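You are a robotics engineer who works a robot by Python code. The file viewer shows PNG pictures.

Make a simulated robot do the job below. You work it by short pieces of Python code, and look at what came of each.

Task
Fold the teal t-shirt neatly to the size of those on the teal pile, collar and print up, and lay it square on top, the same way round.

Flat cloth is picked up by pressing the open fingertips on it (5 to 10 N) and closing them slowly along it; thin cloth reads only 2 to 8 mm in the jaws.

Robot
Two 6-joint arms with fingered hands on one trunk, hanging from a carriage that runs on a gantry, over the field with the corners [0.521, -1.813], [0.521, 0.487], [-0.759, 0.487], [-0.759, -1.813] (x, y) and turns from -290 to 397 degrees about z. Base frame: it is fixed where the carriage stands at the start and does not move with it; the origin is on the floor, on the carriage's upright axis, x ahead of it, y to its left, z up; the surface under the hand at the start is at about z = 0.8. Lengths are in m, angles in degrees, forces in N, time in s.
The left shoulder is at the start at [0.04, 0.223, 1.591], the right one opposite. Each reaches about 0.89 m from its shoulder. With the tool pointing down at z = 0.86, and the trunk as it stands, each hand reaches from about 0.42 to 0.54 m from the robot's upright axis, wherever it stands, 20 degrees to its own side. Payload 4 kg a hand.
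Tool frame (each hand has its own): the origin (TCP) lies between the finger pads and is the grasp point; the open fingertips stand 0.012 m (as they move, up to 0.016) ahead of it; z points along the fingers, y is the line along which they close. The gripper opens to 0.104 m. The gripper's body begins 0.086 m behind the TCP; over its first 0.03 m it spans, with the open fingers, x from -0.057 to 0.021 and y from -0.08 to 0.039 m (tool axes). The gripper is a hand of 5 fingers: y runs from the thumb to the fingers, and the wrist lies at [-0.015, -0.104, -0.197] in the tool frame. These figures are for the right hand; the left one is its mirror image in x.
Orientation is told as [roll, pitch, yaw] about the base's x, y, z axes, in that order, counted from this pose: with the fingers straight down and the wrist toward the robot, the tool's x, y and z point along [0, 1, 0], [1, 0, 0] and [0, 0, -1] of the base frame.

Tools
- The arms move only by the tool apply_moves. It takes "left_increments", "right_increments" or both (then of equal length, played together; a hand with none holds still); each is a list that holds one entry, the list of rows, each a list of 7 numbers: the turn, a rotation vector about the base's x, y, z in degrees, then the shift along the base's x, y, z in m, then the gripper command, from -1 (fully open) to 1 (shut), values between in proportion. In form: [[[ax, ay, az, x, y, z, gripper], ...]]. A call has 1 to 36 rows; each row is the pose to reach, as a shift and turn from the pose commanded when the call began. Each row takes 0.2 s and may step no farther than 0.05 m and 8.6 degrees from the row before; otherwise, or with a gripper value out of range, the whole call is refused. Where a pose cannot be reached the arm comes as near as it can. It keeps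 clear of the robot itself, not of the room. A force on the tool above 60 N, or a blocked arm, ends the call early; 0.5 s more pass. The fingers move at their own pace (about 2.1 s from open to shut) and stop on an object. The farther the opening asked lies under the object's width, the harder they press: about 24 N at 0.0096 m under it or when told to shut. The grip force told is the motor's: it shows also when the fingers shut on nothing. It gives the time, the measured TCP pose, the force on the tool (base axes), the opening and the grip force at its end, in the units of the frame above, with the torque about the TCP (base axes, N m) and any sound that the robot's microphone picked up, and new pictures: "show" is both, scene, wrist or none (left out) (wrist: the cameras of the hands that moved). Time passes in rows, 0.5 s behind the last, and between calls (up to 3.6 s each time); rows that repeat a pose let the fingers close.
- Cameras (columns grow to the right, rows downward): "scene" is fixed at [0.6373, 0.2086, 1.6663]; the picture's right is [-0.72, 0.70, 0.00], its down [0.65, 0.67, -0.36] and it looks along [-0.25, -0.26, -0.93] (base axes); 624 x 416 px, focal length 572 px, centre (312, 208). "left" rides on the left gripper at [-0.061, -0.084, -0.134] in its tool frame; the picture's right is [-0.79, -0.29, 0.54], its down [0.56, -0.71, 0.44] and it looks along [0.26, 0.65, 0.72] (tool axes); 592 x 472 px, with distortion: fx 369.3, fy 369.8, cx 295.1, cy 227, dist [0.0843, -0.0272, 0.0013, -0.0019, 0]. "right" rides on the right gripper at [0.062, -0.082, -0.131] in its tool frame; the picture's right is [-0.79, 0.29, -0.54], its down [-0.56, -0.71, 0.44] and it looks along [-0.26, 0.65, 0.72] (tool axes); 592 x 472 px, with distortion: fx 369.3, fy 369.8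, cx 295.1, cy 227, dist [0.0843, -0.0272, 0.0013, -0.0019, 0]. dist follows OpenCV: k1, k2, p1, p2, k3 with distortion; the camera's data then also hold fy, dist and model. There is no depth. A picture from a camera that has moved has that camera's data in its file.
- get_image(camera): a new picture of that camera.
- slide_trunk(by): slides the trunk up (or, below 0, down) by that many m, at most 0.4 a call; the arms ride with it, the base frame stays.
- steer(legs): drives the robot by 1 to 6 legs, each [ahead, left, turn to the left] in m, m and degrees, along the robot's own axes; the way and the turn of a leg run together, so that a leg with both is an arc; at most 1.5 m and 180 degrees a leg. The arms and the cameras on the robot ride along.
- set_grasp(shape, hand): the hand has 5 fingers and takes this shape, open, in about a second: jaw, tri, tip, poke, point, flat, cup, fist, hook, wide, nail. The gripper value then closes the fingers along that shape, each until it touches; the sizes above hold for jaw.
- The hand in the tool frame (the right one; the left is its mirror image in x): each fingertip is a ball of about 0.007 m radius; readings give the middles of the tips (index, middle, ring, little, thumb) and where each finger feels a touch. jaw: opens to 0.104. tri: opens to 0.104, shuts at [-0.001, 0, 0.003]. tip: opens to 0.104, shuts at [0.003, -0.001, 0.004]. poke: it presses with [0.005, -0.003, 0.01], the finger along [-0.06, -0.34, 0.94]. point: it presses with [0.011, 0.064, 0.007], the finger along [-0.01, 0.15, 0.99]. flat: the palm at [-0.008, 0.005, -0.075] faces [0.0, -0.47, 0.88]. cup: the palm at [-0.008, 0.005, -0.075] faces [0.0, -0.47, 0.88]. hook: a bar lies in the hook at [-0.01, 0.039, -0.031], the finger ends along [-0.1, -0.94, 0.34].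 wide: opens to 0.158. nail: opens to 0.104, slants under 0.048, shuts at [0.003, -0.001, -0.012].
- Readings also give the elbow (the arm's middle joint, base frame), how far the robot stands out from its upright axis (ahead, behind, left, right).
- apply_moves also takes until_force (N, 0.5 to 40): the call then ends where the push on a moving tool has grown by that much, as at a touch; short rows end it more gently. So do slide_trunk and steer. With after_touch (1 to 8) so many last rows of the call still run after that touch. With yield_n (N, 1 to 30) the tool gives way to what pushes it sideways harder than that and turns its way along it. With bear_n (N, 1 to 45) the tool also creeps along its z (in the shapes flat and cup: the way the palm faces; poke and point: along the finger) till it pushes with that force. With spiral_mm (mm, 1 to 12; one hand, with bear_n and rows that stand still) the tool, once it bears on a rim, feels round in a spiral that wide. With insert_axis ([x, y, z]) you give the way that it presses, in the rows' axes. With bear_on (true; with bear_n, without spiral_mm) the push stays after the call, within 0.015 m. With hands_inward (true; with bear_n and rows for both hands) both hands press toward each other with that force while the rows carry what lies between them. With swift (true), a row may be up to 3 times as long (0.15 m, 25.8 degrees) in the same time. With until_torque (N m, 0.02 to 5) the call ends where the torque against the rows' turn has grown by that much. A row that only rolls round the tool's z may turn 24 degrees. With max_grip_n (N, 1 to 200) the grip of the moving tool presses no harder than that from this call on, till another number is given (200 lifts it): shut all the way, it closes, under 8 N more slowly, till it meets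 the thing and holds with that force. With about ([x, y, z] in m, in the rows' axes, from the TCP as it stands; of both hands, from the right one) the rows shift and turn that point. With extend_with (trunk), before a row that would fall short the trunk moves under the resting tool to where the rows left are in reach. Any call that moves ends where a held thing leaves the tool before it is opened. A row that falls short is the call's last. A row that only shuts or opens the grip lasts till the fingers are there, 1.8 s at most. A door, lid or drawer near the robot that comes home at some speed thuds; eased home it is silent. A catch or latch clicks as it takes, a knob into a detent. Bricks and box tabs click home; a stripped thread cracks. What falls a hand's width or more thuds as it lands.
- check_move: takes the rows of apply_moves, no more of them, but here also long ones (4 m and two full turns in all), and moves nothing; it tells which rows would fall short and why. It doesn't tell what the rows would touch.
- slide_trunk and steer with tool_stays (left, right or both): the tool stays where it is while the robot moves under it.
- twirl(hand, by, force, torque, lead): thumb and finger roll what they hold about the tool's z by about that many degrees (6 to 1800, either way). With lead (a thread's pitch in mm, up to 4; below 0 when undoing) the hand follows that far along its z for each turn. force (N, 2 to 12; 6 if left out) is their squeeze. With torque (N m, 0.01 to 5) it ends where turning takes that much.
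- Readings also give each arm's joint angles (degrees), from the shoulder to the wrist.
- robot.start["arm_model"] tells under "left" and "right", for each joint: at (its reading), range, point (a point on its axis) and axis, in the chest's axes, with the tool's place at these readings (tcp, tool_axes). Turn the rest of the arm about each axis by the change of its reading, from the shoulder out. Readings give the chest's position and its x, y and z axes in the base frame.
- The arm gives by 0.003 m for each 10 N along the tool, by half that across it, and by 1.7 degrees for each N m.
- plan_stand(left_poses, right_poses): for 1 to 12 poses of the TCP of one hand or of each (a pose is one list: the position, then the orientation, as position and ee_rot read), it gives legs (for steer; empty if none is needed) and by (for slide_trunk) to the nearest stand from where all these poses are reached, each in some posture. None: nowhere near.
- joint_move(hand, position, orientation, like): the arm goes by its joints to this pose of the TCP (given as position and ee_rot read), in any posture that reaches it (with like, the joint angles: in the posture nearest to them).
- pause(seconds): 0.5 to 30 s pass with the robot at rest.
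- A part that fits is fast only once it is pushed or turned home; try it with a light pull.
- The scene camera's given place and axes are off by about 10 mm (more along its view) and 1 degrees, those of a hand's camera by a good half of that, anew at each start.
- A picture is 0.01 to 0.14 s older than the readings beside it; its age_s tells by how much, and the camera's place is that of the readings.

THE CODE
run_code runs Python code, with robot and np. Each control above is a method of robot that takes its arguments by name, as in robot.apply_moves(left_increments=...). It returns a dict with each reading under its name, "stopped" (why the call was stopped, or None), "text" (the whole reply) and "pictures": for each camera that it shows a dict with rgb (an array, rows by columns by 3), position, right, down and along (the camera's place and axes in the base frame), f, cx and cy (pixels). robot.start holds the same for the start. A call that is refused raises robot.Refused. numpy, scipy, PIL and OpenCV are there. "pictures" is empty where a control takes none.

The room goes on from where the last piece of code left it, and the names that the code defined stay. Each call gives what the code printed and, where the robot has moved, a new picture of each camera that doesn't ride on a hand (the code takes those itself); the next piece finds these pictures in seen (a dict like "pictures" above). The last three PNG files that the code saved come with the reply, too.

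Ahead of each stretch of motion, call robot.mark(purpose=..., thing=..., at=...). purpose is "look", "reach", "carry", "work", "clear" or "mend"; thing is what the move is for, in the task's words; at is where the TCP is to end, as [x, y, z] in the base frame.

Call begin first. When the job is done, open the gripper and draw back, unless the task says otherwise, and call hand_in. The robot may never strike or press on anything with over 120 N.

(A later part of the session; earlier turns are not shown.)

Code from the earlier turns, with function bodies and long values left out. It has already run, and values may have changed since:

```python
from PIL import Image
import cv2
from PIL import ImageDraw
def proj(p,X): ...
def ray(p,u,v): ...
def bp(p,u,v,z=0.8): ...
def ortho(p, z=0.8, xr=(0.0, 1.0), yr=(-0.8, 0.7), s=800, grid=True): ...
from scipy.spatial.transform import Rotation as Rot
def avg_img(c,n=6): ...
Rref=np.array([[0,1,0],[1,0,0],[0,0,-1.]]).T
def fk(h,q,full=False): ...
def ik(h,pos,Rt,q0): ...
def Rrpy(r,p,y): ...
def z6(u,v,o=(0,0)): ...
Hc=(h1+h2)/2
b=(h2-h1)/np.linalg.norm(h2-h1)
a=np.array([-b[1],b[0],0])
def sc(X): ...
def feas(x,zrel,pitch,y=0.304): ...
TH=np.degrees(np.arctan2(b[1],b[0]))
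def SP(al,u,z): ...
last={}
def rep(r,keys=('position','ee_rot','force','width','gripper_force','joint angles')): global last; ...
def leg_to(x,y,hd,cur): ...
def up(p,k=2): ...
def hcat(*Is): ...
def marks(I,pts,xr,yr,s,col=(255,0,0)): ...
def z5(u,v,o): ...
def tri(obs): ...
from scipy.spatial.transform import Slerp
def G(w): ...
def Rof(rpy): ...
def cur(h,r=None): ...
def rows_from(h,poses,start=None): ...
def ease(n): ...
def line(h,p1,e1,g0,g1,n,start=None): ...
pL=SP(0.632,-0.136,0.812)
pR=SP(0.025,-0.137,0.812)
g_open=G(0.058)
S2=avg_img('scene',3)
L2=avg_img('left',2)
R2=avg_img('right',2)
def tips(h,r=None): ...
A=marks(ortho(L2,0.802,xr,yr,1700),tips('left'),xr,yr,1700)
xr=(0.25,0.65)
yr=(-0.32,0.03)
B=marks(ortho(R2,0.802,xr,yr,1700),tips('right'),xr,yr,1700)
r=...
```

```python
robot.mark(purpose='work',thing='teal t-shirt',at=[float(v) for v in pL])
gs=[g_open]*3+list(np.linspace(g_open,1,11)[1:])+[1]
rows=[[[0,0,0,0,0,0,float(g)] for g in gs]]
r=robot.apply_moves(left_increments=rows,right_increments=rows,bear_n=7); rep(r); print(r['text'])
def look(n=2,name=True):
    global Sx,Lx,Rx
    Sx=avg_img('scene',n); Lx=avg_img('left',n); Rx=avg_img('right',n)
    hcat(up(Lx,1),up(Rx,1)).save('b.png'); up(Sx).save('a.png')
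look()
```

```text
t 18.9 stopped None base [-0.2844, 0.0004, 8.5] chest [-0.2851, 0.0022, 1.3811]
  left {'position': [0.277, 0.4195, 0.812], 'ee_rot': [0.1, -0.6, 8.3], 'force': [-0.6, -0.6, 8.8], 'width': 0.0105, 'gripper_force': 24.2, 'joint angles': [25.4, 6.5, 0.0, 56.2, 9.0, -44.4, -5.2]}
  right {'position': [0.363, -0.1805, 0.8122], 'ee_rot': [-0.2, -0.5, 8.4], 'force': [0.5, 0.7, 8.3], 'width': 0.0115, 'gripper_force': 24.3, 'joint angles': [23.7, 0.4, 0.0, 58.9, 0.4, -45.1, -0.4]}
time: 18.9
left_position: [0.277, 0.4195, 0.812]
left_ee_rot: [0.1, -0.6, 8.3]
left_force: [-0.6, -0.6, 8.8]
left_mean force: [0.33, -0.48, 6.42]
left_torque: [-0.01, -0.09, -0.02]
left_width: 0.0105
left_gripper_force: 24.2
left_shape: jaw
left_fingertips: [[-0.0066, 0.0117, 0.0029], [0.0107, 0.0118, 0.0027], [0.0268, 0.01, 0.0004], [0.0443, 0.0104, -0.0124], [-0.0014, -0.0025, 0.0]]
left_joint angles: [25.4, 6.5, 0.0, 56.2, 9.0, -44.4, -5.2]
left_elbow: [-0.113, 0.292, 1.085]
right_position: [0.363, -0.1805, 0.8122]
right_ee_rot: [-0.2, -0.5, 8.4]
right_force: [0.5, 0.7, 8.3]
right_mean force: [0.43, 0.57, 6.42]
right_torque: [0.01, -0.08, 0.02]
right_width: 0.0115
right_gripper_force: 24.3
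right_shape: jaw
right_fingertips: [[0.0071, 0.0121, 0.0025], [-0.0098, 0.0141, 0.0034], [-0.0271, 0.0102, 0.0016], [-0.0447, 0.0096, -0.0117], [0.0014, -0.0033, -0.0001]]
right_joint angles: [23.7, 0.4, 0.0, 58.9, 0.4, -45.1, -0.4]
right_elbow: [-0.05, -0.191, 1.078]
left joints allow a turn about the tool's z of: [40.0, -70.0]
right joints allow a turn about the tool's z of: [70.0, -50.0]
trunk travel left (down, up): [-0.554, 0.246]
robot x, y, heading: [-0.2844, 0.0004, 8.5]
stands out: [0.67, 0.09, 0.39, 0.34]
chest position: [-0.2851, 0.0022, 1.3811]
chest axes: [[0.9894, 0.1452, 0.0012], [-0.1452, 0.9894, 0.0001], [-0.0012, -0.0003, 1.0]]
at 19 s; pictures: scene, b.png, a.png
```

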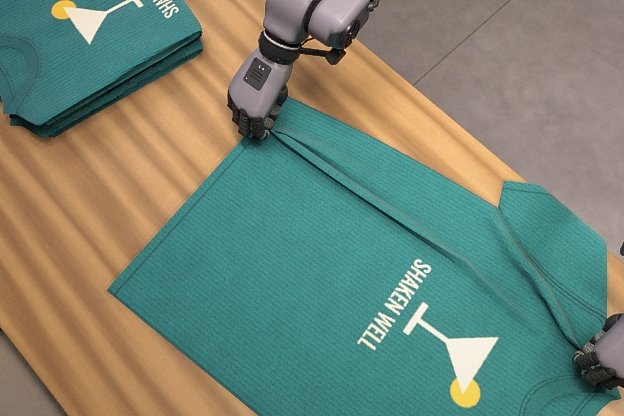

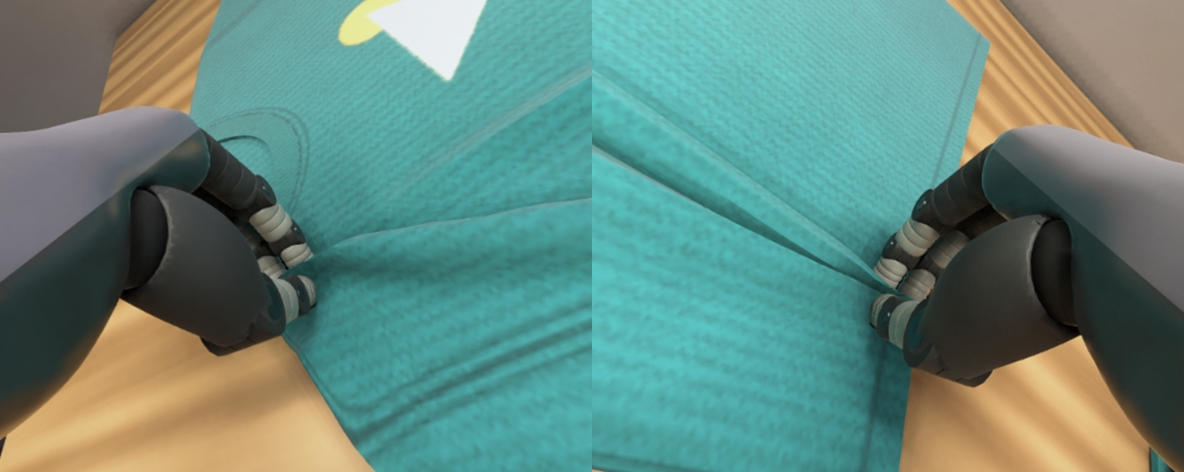

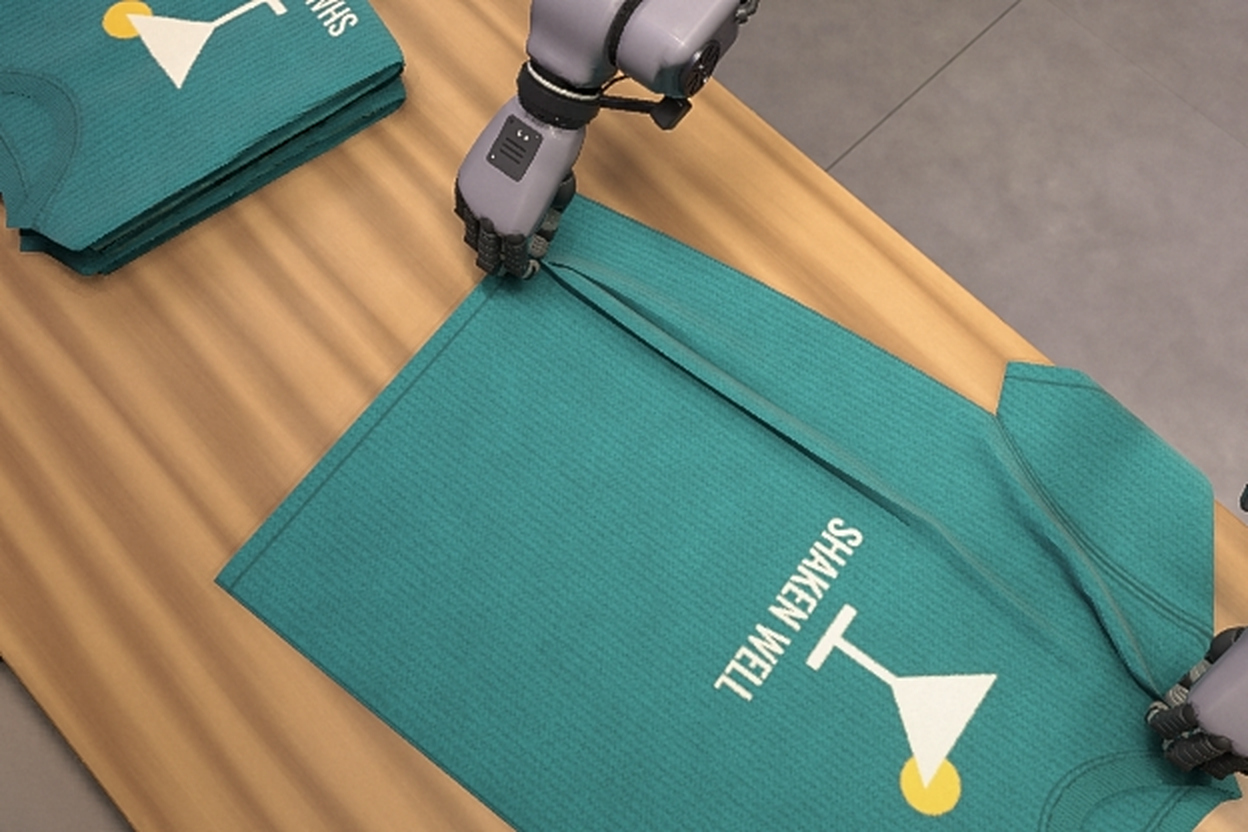

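```python
aL,uL=sc(cur('left')[0]); aR,uR=sc(cur('right')[0]); print(aL,uL,aR,uR)
def ori(pitch,hd=None): return Rof([0,pitch,TH if hd is None else hd])
def both(path,g=None,**kw):
    # path: list of (dal,u,z,pitch,spread,g)
    Lp=[(SP(aL+d+s/2,u,z),ori(pt),gg) for d,u,z,pt,s,gg in path]
    Rp=[(SP(aR+d-s/2,u,z),ori(pt),gg) for d,u,z,pt,s,gg in path]
    return dict(left_increments=rows_from('left',Lp),right_increments=rows_from('right',Rp))
def seg(A,B,n,e=True):
    A=np.array(A,float);B=np.array(B,float)
    return [A+(B-A)*t for t in (ease(n) if e else np.arange(1,n+1)/n)]
W0=[0,-0.133,0.812,0,0,1]; W1=[-0.015,-0.15,1.03,-10,0.006,1]
robot.mark(purpose='work',thing='teal t-shirt',at=[float(v) for v in SP(aL-0.015,-0.15,1.03)])
r=robot.apply_moves(**both(seg(W0,W1,12))); rep(r); look()
```

```text
0.632 -0.13 0.026 -0.133
t 21.8 stopped None base [-0.2844, 0.0004, 8.4] chest [-0.2862, 0.002, 1.381]
  left {'position': [0.2548, 0.4043, 1.0253], 'ee_rot': [-0.2, -9.4, 8.6], 'force': [-0.2, -0.8, -0.9], 'width': 0.0066, 'gripper_force': 23.8, 'joint angles': [18.5, 9.2, 0.0, 102.5, 8.4, -74.5, 2.4]}
  right {'position': [0.3442, -0.2008, 1.0252], 'ee_rot': [0.0, -9.1, 8.5], 'force': [-0.2, 1.0, -0.5], 'width': 0.0073, 'gripper_force': 24.0, 'joint angles': [19.0, 4.1, 0.0, 102.7, 3.8, -75.5, 0.8]}
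at 22 s; pictures: scene, b.png, a.png
```

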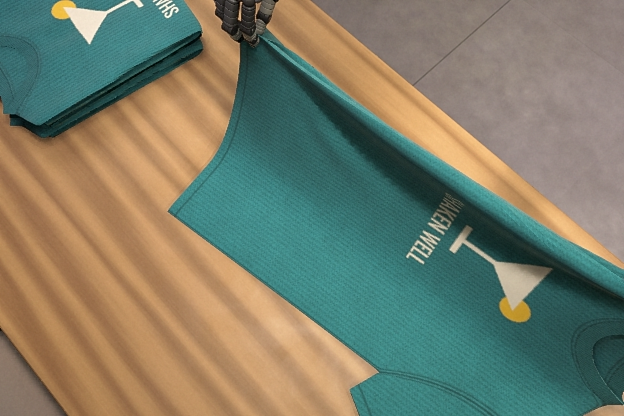

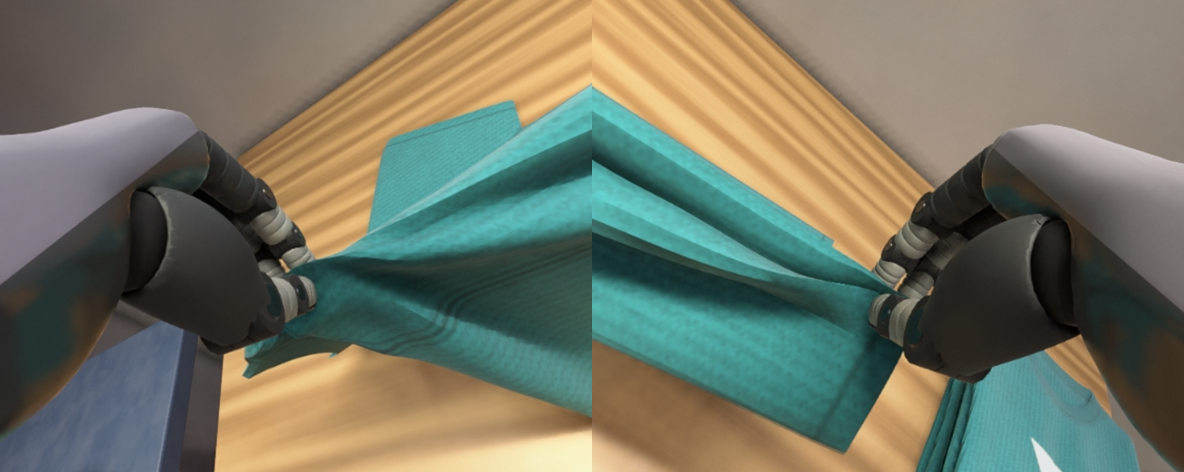

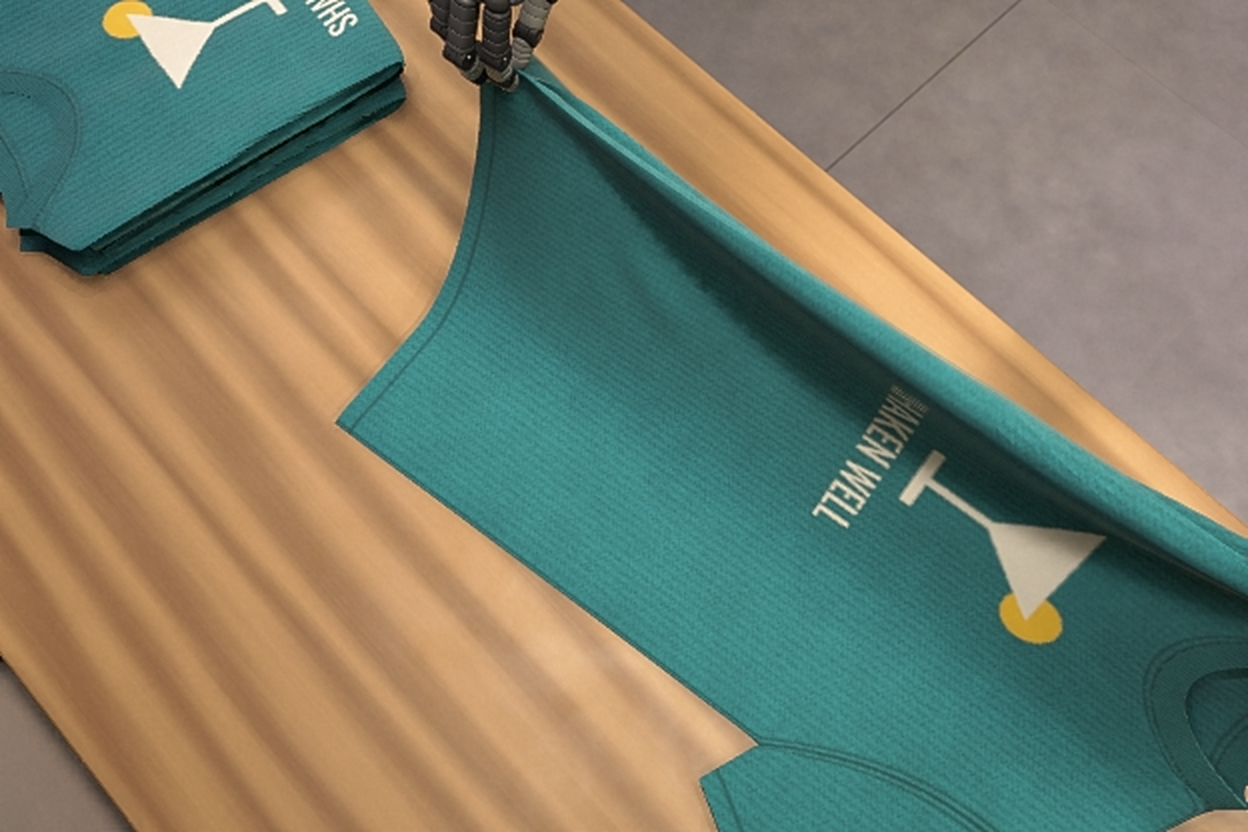

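```python
W1=[-0.015,-0.15,1.026,-9.3,0.006,1]; W2=[-0.06,-0.215,1.34,-30,0.016,1]
path=seg(W1,W2,16)
c=robot.check_move(**both(path)); print(c['text'])
robot.mark(purpose='work',thing='teal t-shirt',at=[float(v) for v in SP(aL-0.06,-0.215,1.34)])
r=robot.apply_moves(**both(path)); rep(r); look()
```

```text
every row is in reach
left fingertips at the last pose, as now bent (base frame): [[0.214, 0.351, 1.342], [0.21, 0.367, 1.343], [0.204, 0.383, 1.343], [0.195, 0.401, 1.354], [0.199, 0.355, 1.339]]
right fingertips at the last pose, as now bent (base frame): [[0.303, -0.251, 1.343], [0.307, -0.268, 1.343], [0.303, -0.284, 1.343], [0.3, -0.304, 1.354], [0.289, -0.259, 1.338]]
t 26.1 stopped None base [-0.2844, 0.0004, 8.5] chest [-0.2861, 0.0019, 1.381]
  left {'position': [0.2002, 0.3555, 1.3397], 'ee_rot': [0.0, -30.2, 8.3], 'force': [0.1, -1.6, -0.9], 'width': 0.0056, 'gripper_force': 24.3, 'joint angles': [42.6, 3.4, 0.0, 134.3, 3.4, -109.7, 2.6]}
  right {'position': [0.2919, -0.2592, 1.3399], 'ee_rot': [0.0, -30.4, 8.4], 'force': [-0.3, 1.6, -0.6], 'width': 0.0059, 'gripper_force': 23.4, 'joint angles': [35.8, 30.7, 0.0, 134.5, 26.1, -98.0, 21.2]}
at 27 s; pictures: scene, b.png, a.png
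```

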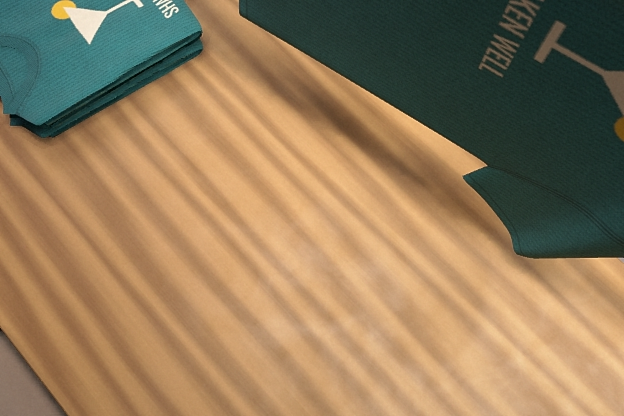

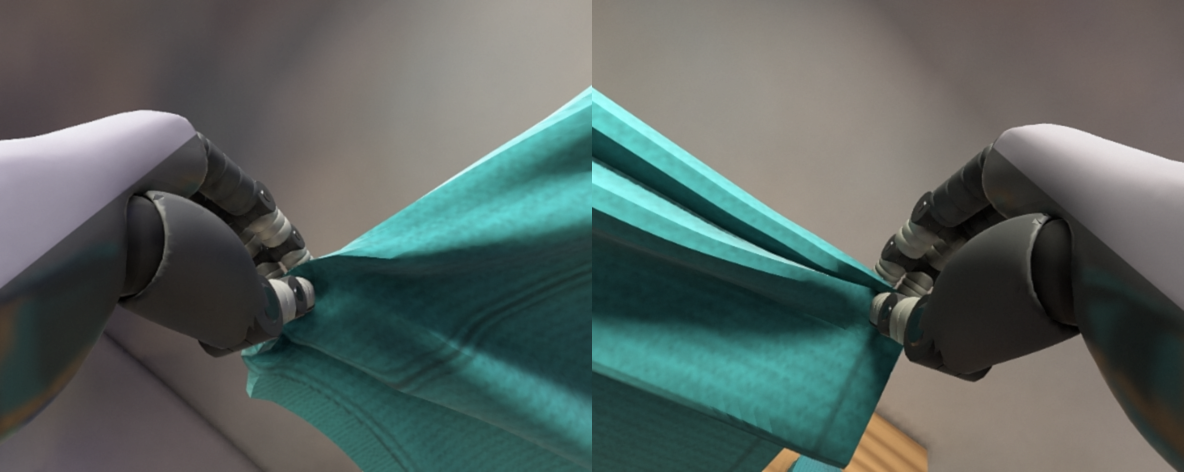

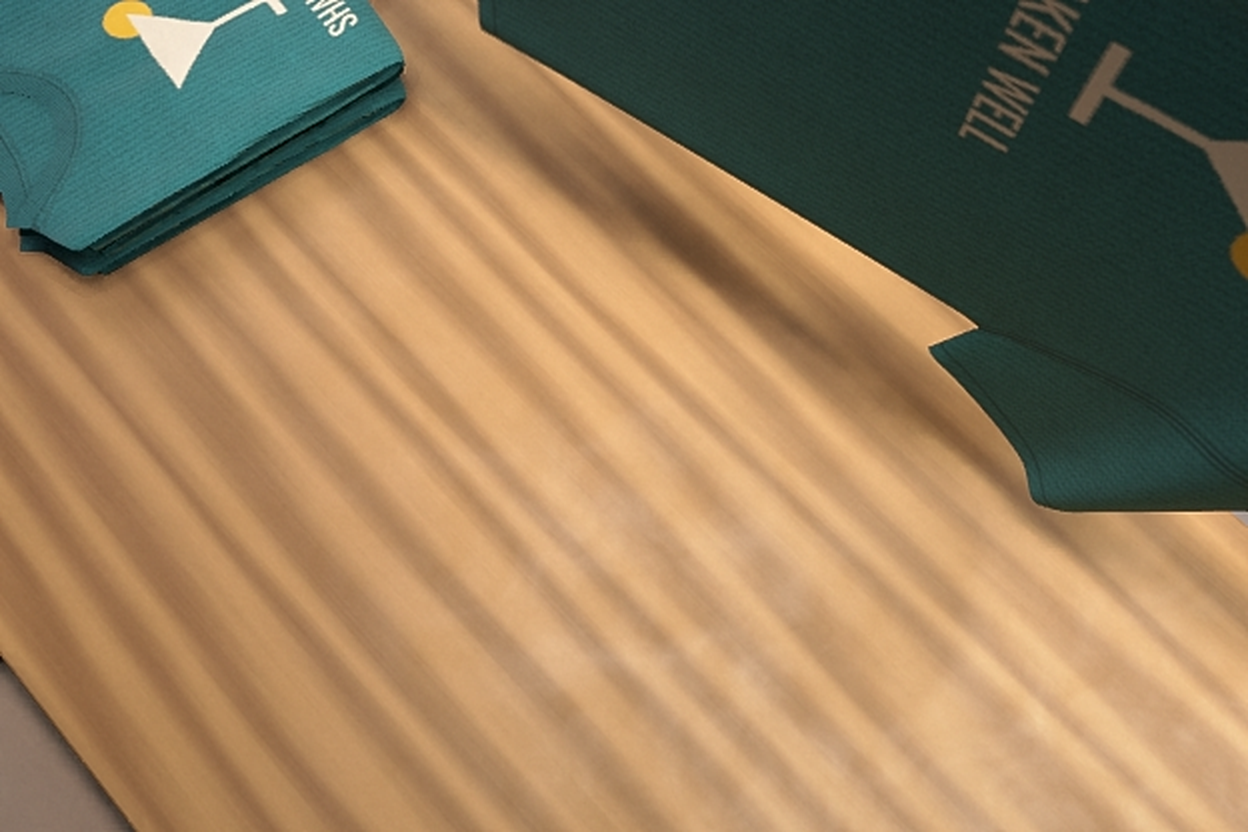

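```python
def bpu(p,u_,v_,u):
    d=ray(p,u_,v_); t=(u-(p['position']-Hc)@b)/(d@b); X=p['position']+t*d; return np.array([sc(X)[0],u,X[2]]).round(3)
def h2(u,v): return ((u+.5)/2-.5,(v+.5)/2-.5)
for nm,uv in dict(hem=(481,29),armpit=(978,328),slv_lo=(929,347),tip=(1035,503),tip2=(1075,511),text_end=(1000,152),foot1=(1090,125),foot2=(1113,42)).items():
    print(nm,[bpu(Sx,*h2(*uv),u) for u in (-0.23,-0.21,-0.19)], 'on table',sc(bp(Sx,*h2(*uv),0.802)))
im=Sx['rgb'][130:290,420:624].astype(float); Image.fromarray((255*(im/255)**0.6).astype(np.uint8)).resize((1224,960),Image.BICUBIC).save('a.png')
```

```text
hem [array([-0.1  , -0.23 ,  0.915]), array([-0.078, -0.21 ,  0.95 ]), array([-0.056, -0.19 ,  0.985])] on table [-0.17  -0.294]
armpit [array([ 0.359, -0.23 ,  0.937]), array([ 0.359, -0.21 ,  0.972]), array([ 0.36 , -0.19 ,  1.006])] on table [ 0.357 -0.309]
slv_lo [array([ 0.337, -0.23 ,  0.875]), array([ 0.338, -0.21 ,  0.912]), array([ 0.34, -0.19,  0.95])] on table [ 0.333 -0.269]
tip [array([ 0.477, -0.23 ,  0.748]), array([ 0.472, -0.21 ,  0.791]), array([ 0.467, -0.19 ,  0.835])] on table [ 0.471 -0.205]
tip2 [array([ 0.503, -0.23 ,  0.778]), array([ 0.497, -0.21 ,  0.82 ]), array([ 0.49 , -0.19 ,  0.861])] on table [ 0.499 -0.218]
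text_end [array([ 0.314, -0.23 ,  1.113]), array([ 0.317, -0.21 ,  1.139]), array([ 0.32 , -0.19 ,  1.165])] on table [ 0.283 -0.47 ]
foot1 [array([ 0.349, -0.23 ,  1.168]), array([ 0.35 , -0.21 ,  1.192]), array([ 0.351, -0.19 ,  1.215])] on table [ 0.333 -0.543]
foot2 [array([ 0.337, -0.23 ,  1.224]), array([ 0.338, -0.21 ,  1.245]), array([ 0.34 , -0.19 ,  1.266])] on table [ 0.305 -0.637]
at 27 s; pictures: a.png
```

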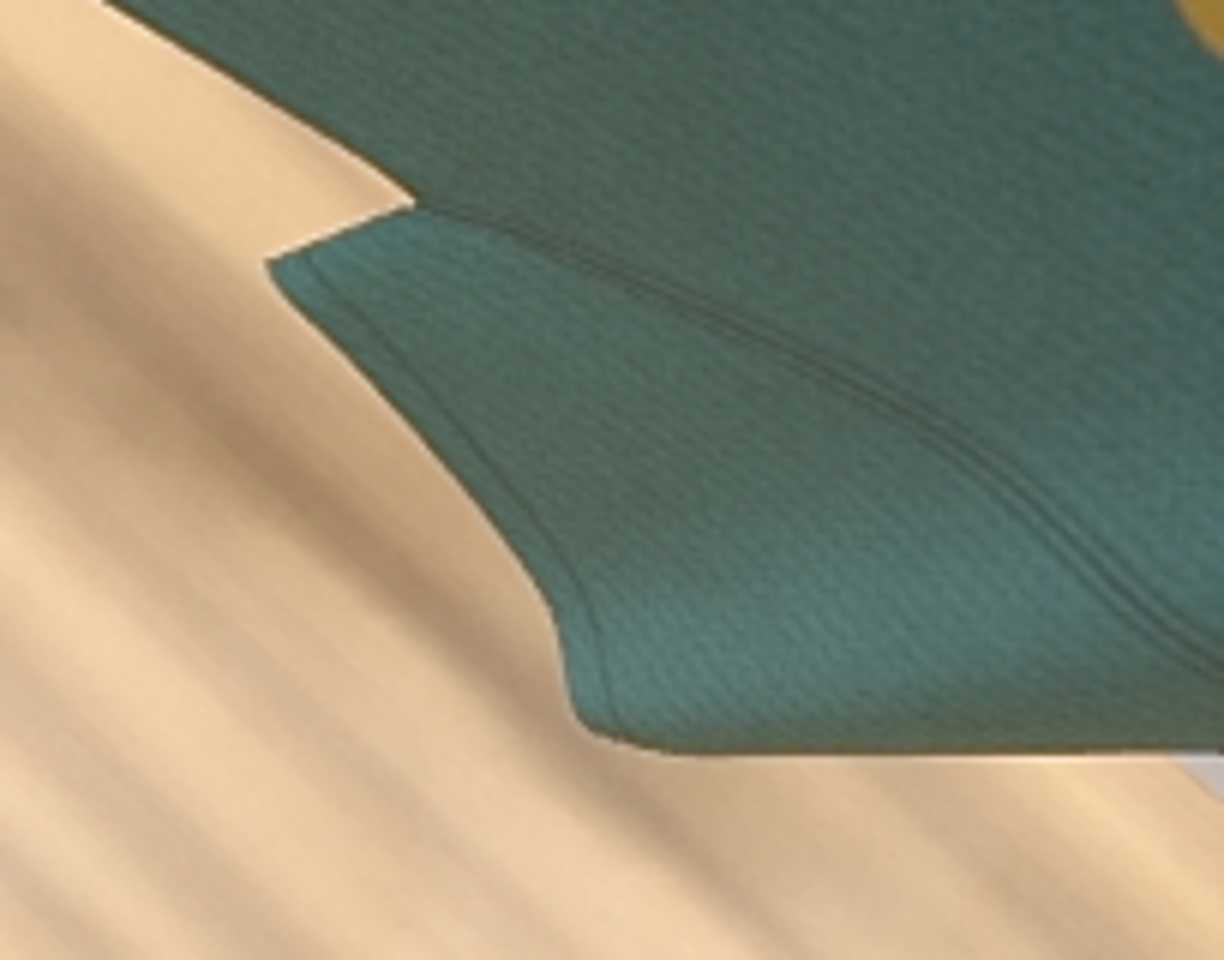

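```python
W2=[-0.06,-0.215,1.34,-30,0.016,1]; W2b=[-0.06,-0.207,1.318,-30,0.016,1]; W3=[-0.06,0.078,1.06,-28,0.018,1]
path=seg(W2,W2b,2,False)+seg(W2b,W3,20)
c=robot.check_move(**both(path)); print(c['text'])
if c['text'].startswith('every row'):
    robot.mark(purpose='work',thing='teal t-shirt',at=[float(v) for v in SP(aL-0.06,0.078,1.06)])
    r=robot.apply_moves(**both(path)); rep(r); look()
```

```text
every row is in reach
left fingertips at the last pose, as now bent (base frame): [[0.504, 0.395, 1.062], [0.5, 0.412, 1.063], [0.492, 0.427, 1.062], [0.484, 0.445, 1.074], [0.489, 0.399, 1.059]]
right fingertips at the last pose, as now bent (base frame): [[0.594, -0.209, 1.063], [0.597, -0.226, 1.062], [0.591, -0.243, 1.063], [0.589, -0.262, 1.074], [0.579, -0.217, 1.059]]
t 31.6 stopped None base [-0.2844, 0.0004, 8.4] chest [-0.286, 0.002, 1.381]
  left {'position': [0.4906, 0.3999, 1.0606], 'ee_rot': [0.2, -27.9, 8.6], 'force': [0.1, -1.7, -0.5], 'width': 0.0056, 'gripper_force': 24.0, 'joint angles': [52.7, 0.9, 0.0, 41.1, 1.0, -28.9, -0.8]}
  right {'position': [0.5825, -0.2177, 1.0598], 'ee_rot': [-0.2, -28.0, 8.4], 'force': [-0.3, 1.9, -0.4], 'width': 0.0059, 'gripper_force': 24.0, 'joint angles': [55.9, 6.9, 0.0, 36.1, 14.5, -27.7, -11.9]}
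at 32 s; pictures: scene, b.png, a.png
```

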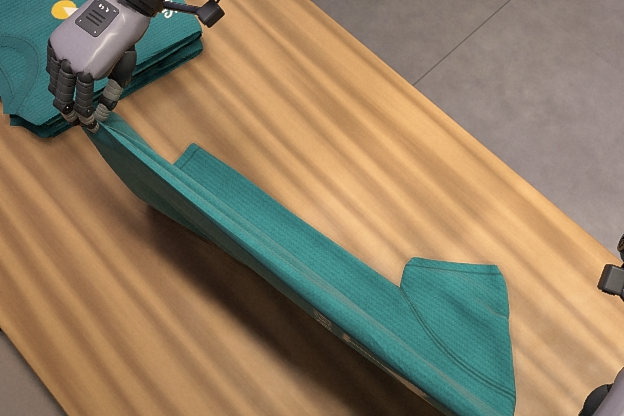

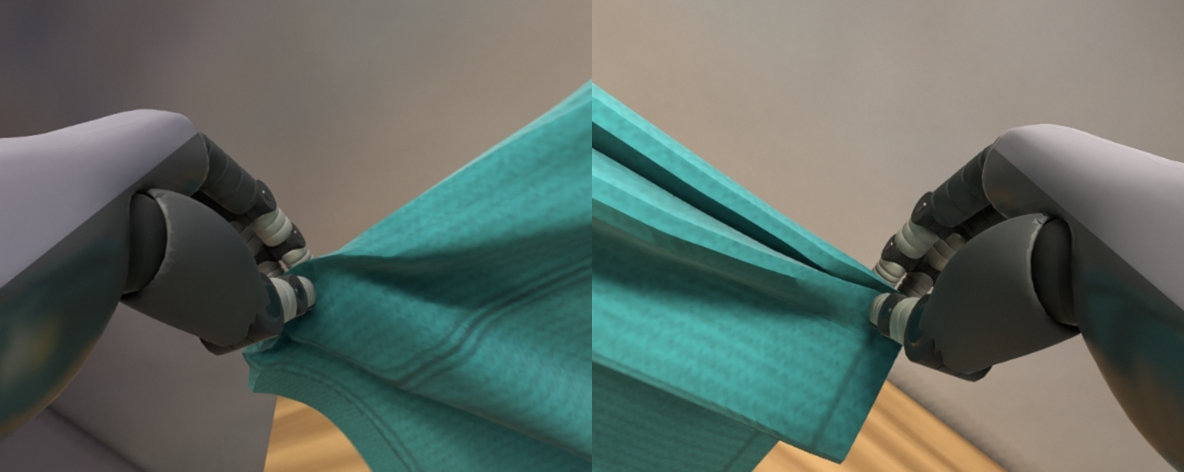

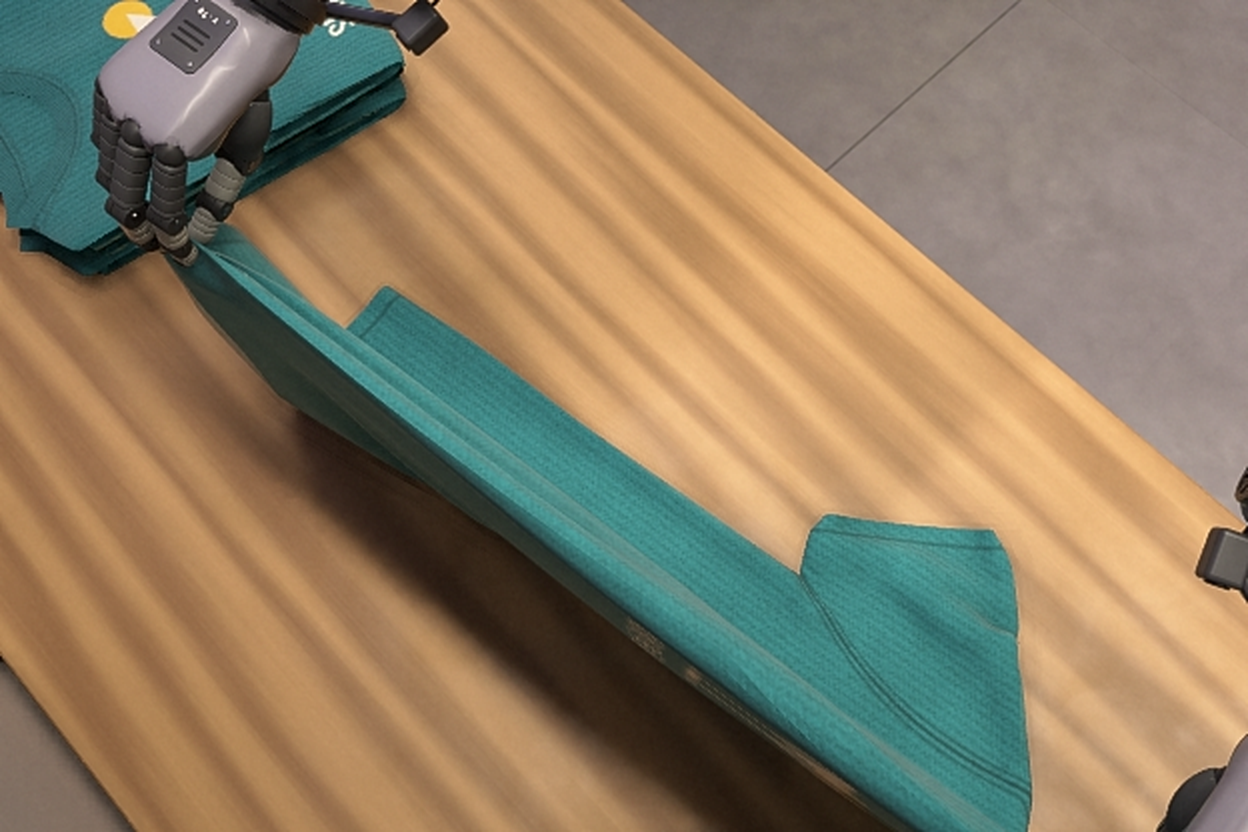

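```python
for nm,uv in dict(hem=(386,286),mid=(600,432),armpit=(800,573),slv_lo=(826,514),tip=(994,530),sh=(1030,790),sh2=(1031,825),hemlow=(300,410)).items():
    print(nm,sc(bp(Sx,*h2(*uv),0.803)))
def ortho_s(p,z=0.803,ar=(-0.2,0.75),ur=(-0.4,0.3),s=1300,o=None,aa=None,bb=None,step=0.05):
    o=Hc if o is None else o; aa=a if aa is None else aa; bb=b if bb is None else bb
    us=np.arange(ur[1],ur[0],-1/s); As=np.arange(ar[1],ar[0],-1/s)
    U,A=np.meshgrid(us,As,indexing='ij')
    X=o+A[...,None]*aa+U[...,None]*bb; X[...,2]=z
    uv=np.nan_to_num(proj(p,X),nan=-100).astype(np.float32)
    I=Image.fromarray(cv2.remap(p['rgb'],uv[...,0],uv[...,1],cv2.INTER_CUBIC)); D=ImageDraw.Draw(I,'RGBA')
    for x in np.arange(np.ceil(ur[0]/step)*step,ur[1]+1e-6,step):
        r_=(ur[1]-x)*s; D.line([(0,r_),(I.size[0],r_)],fill=(255,255,255,50)); D.text((2,r_+1),'%.2f'%x,fill=(255,255,0,255))
    for y in np.arange(np.ceil(ar[0]/step)*step,ar[1]+1e-6,step):
        c=(ar[1]-y)*s; D.line([(c,0),(c,I.size[1])],fill=(255,255,255,50)); D.text((c+2,12),'%.2f'%y,fill=(255,255,0,255))
    return I
ortho_s(Sx).save('a.png')
print(sc(cur('left')[0]),sc(cur('right')[0]))
```

```text
hem [-0.062 -0.039]
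mid [ 0.163 -0.045]
armpit [ 0.355 -0.046]
slv_lo [ 0.345 -0.098]
tip [ 0.457 -0.166]
sh [ 0.576 -0.015]
sh2 [0.589 0.005]
hemlow [-0.043  0.088]
[0.581 0.079] [-0.043  0.079]
at 32 s; pictures: a.png
```

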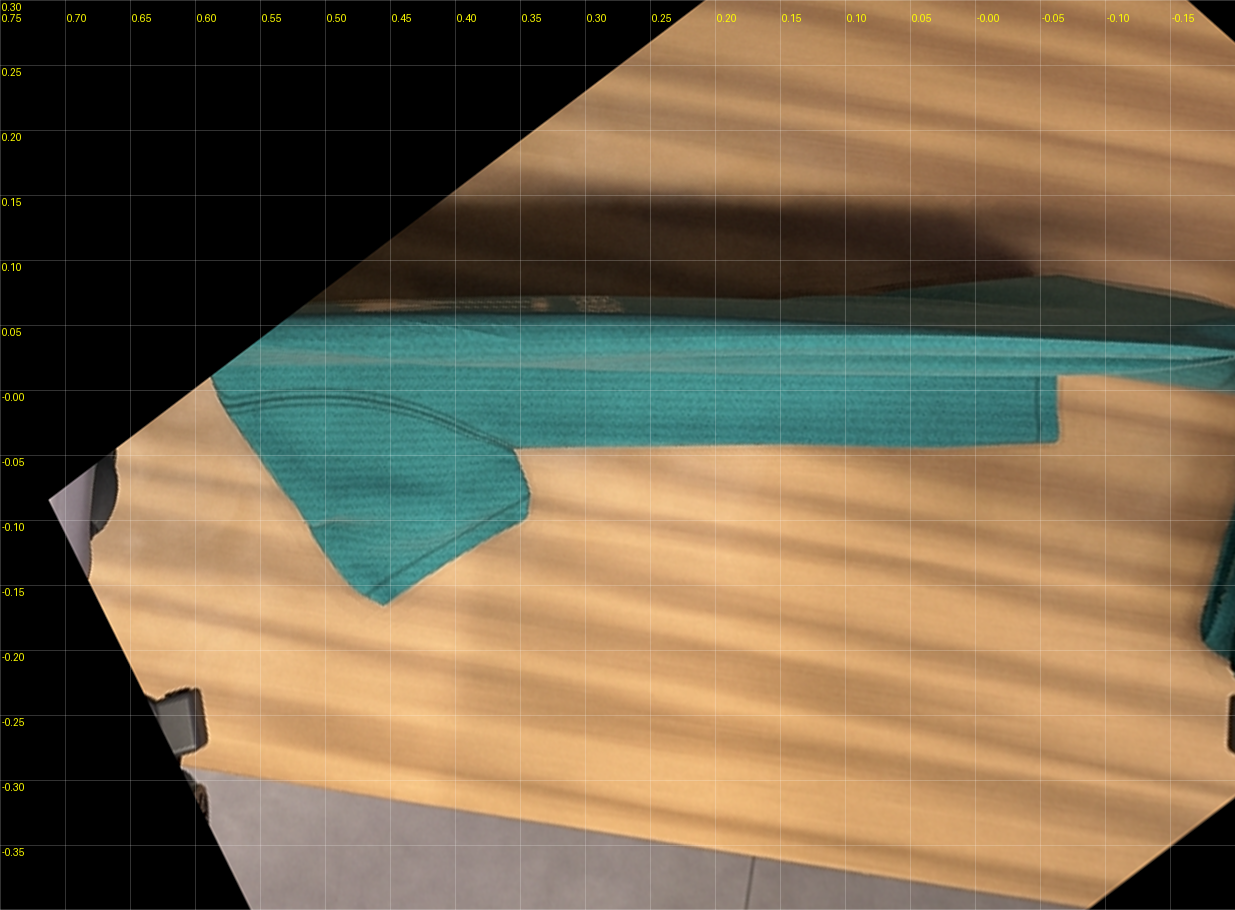

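```python
W3=[-0.06,0.079,1.06,-28,0.018,1]; W3b=[-0.06,0.05,1.044,-28,0.018,1]; W4=[-0.06,-0.07,0.922,-30,0.018,1]
path=seg(W3,W3b,3,False)+seg(W3b,W4,10,False)
robot.mark(purpose='work',thing='teal t-shirt',at=[float(v) for v in SP(aL-0.06,-0.07,0.922)])
r=robot.apply_moves(**both(path)); rep(r); look()
ortho_s(Sx).save('c.png')
```

```text
t 35.3 stopped None base [-0.2844, 0.0004, 8.4] chest [-0.286, 0.002, 1.3811]
  left {'position': [0.3435, 0.3781, 0.9214], 'ee_rot': [0.1, -29.9, 8.3], 'force': [0.2, -1.4, -0.1], 'width': 0.0056, 'gripper_force': 23.7, 'joint angles': [18.8, 1.2, 0.0, 72.3, 2.0, -24.3, -1.0]}
  right {'position': [0.4345, -0.2391, 0.922], 'ee_rot': [-0.1, -29.9, 8.8], 'force': [-0.1, 1.6, -0.5], 'width': 0.0059, 'gripper_force': 24.0, 'joint angles': [19.7, 9.1, 0.0, 71.4, 15.6, -24.7, -7.8]}
at 36 s; pictures: scene, b.png, a.png, c.png
```

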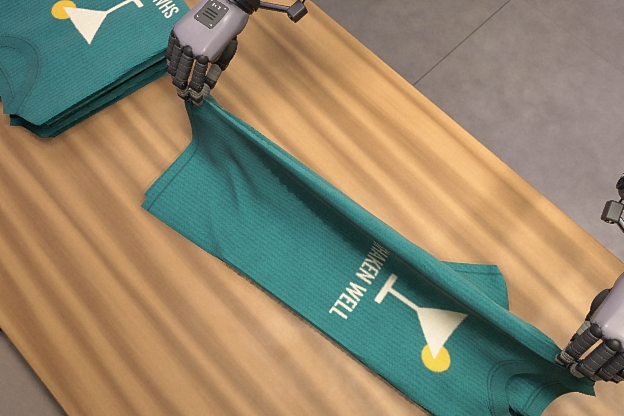

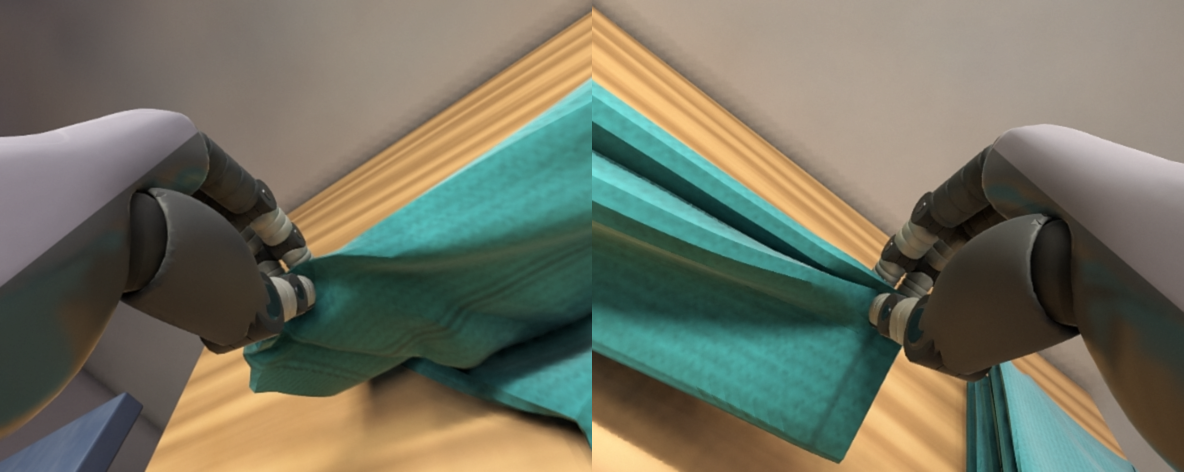

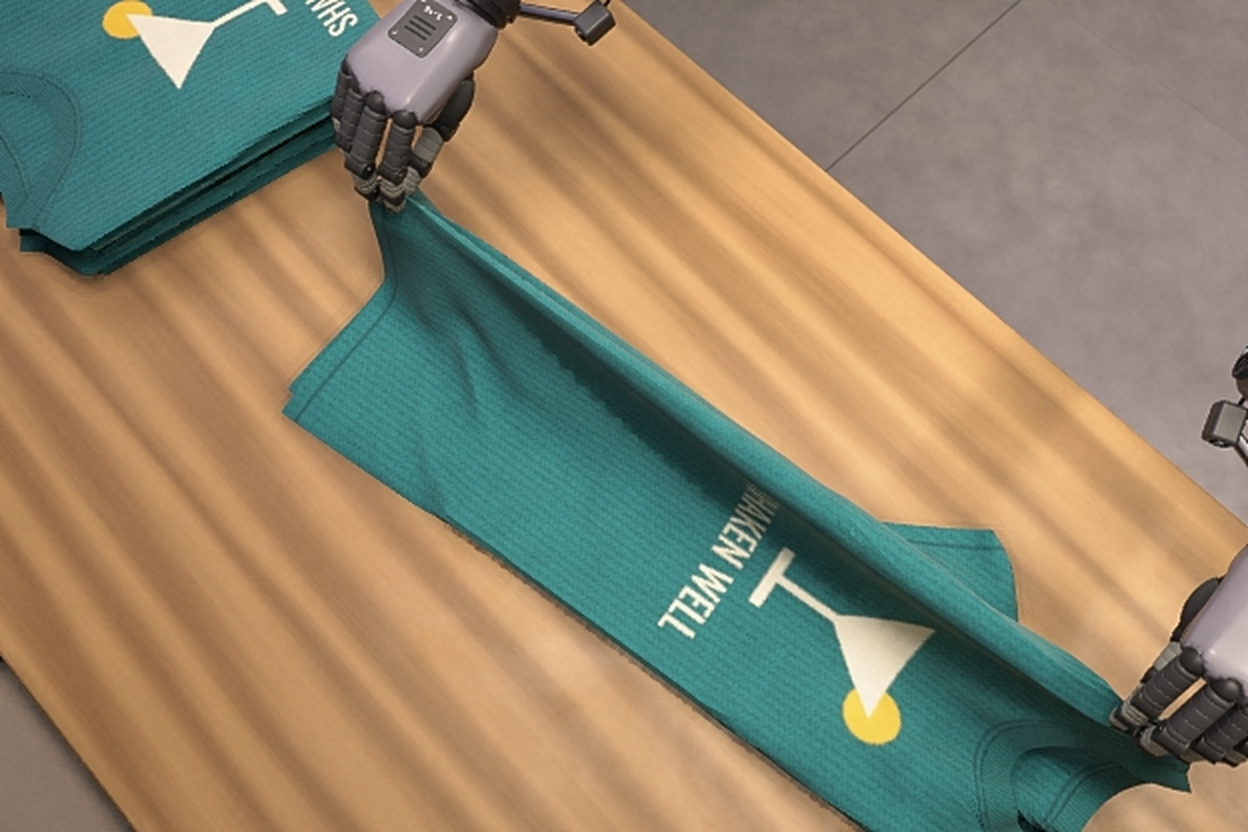

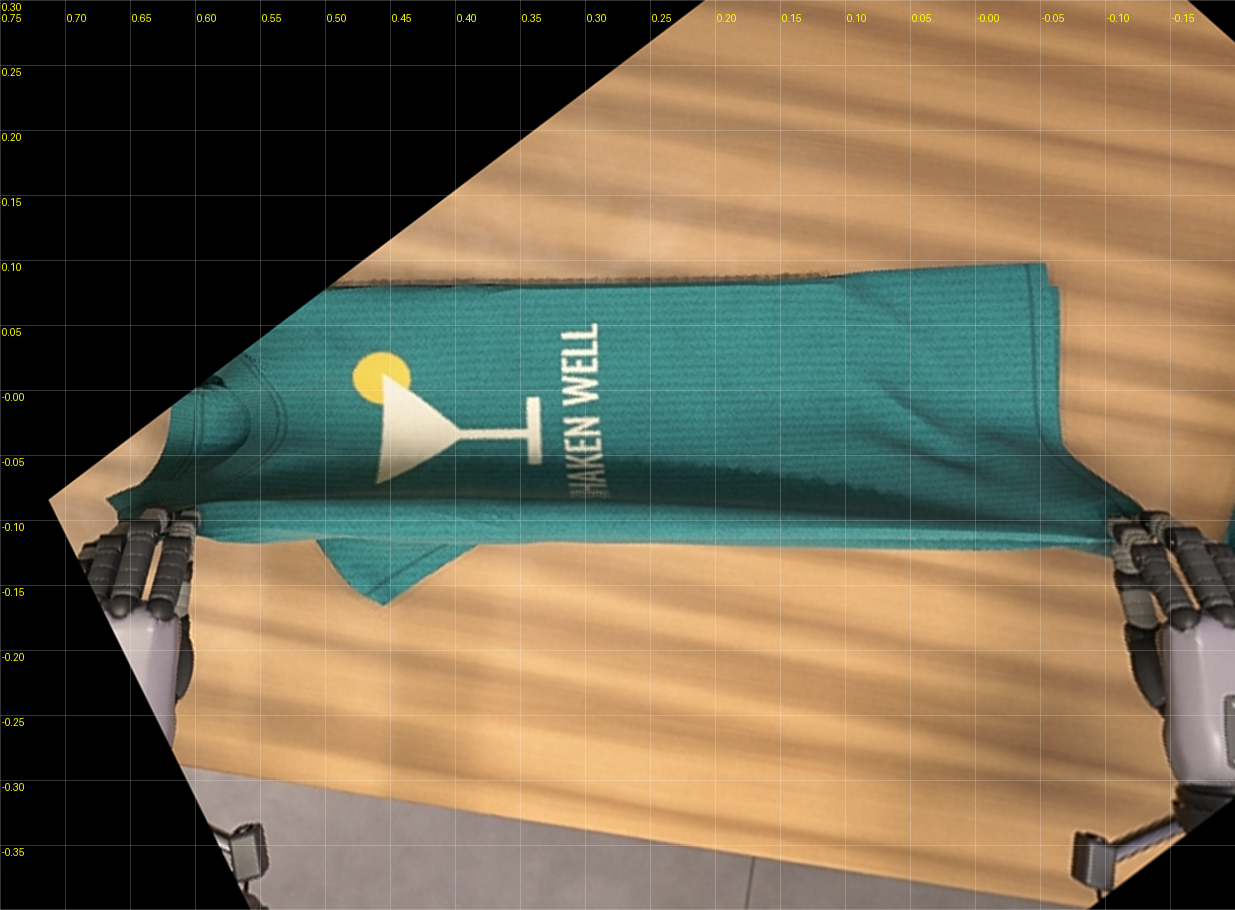

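```python
W4=[-0.06,-0.07,0.922,-30,0.018,1]; W5=[-0.06,-0.162,0.832,-32,0.012,1]; W6=[-0.06,-0.187,0.824,-33,0.008,1]
path=seg(W4,W5,9,False)+seg(W5,W6,3,False)
robot.mark(purpose='work',thing='teal t-shirt',at=[float(v) for v in SP(aL-0.06,-0.187,0.824)])
r=robot.apply_moves(**both(path)); rep(r); look()
ortho_s(Sx,0.808).save('c.png')
```

```text
t 38.6 stopped None base [-0.2844, 0.0004, 8.4] chest [-0.286, 0.002, 1.3811]
  left {'position': [0.2292, 0.3563, 0.8245], 'ee_rot': [-0.2, -33.1, 8.7], 'force': [0.2, -0.1, 0.1], 'width': 0.0056, 'gripper_force': 24.4, 'joint angles': [0.6, 0.6, 0.0, 75.3, 0.8, -5.9, 0.0]}
  right {'position': [0.3186, -0.251, 0.8243], 'ee_rot': [0.2, -33.3, 8.0], 'force': [0.3, 0.5, 0.4], 'width': 0.0059, 'gripper_force': 24.5, 'joint angles': [1.0, 8.9, 0.0, 76.5, 23.4, -7.6, -14.6]}
at 39 s; pictures: scene, b.png, a.png, c.png
```

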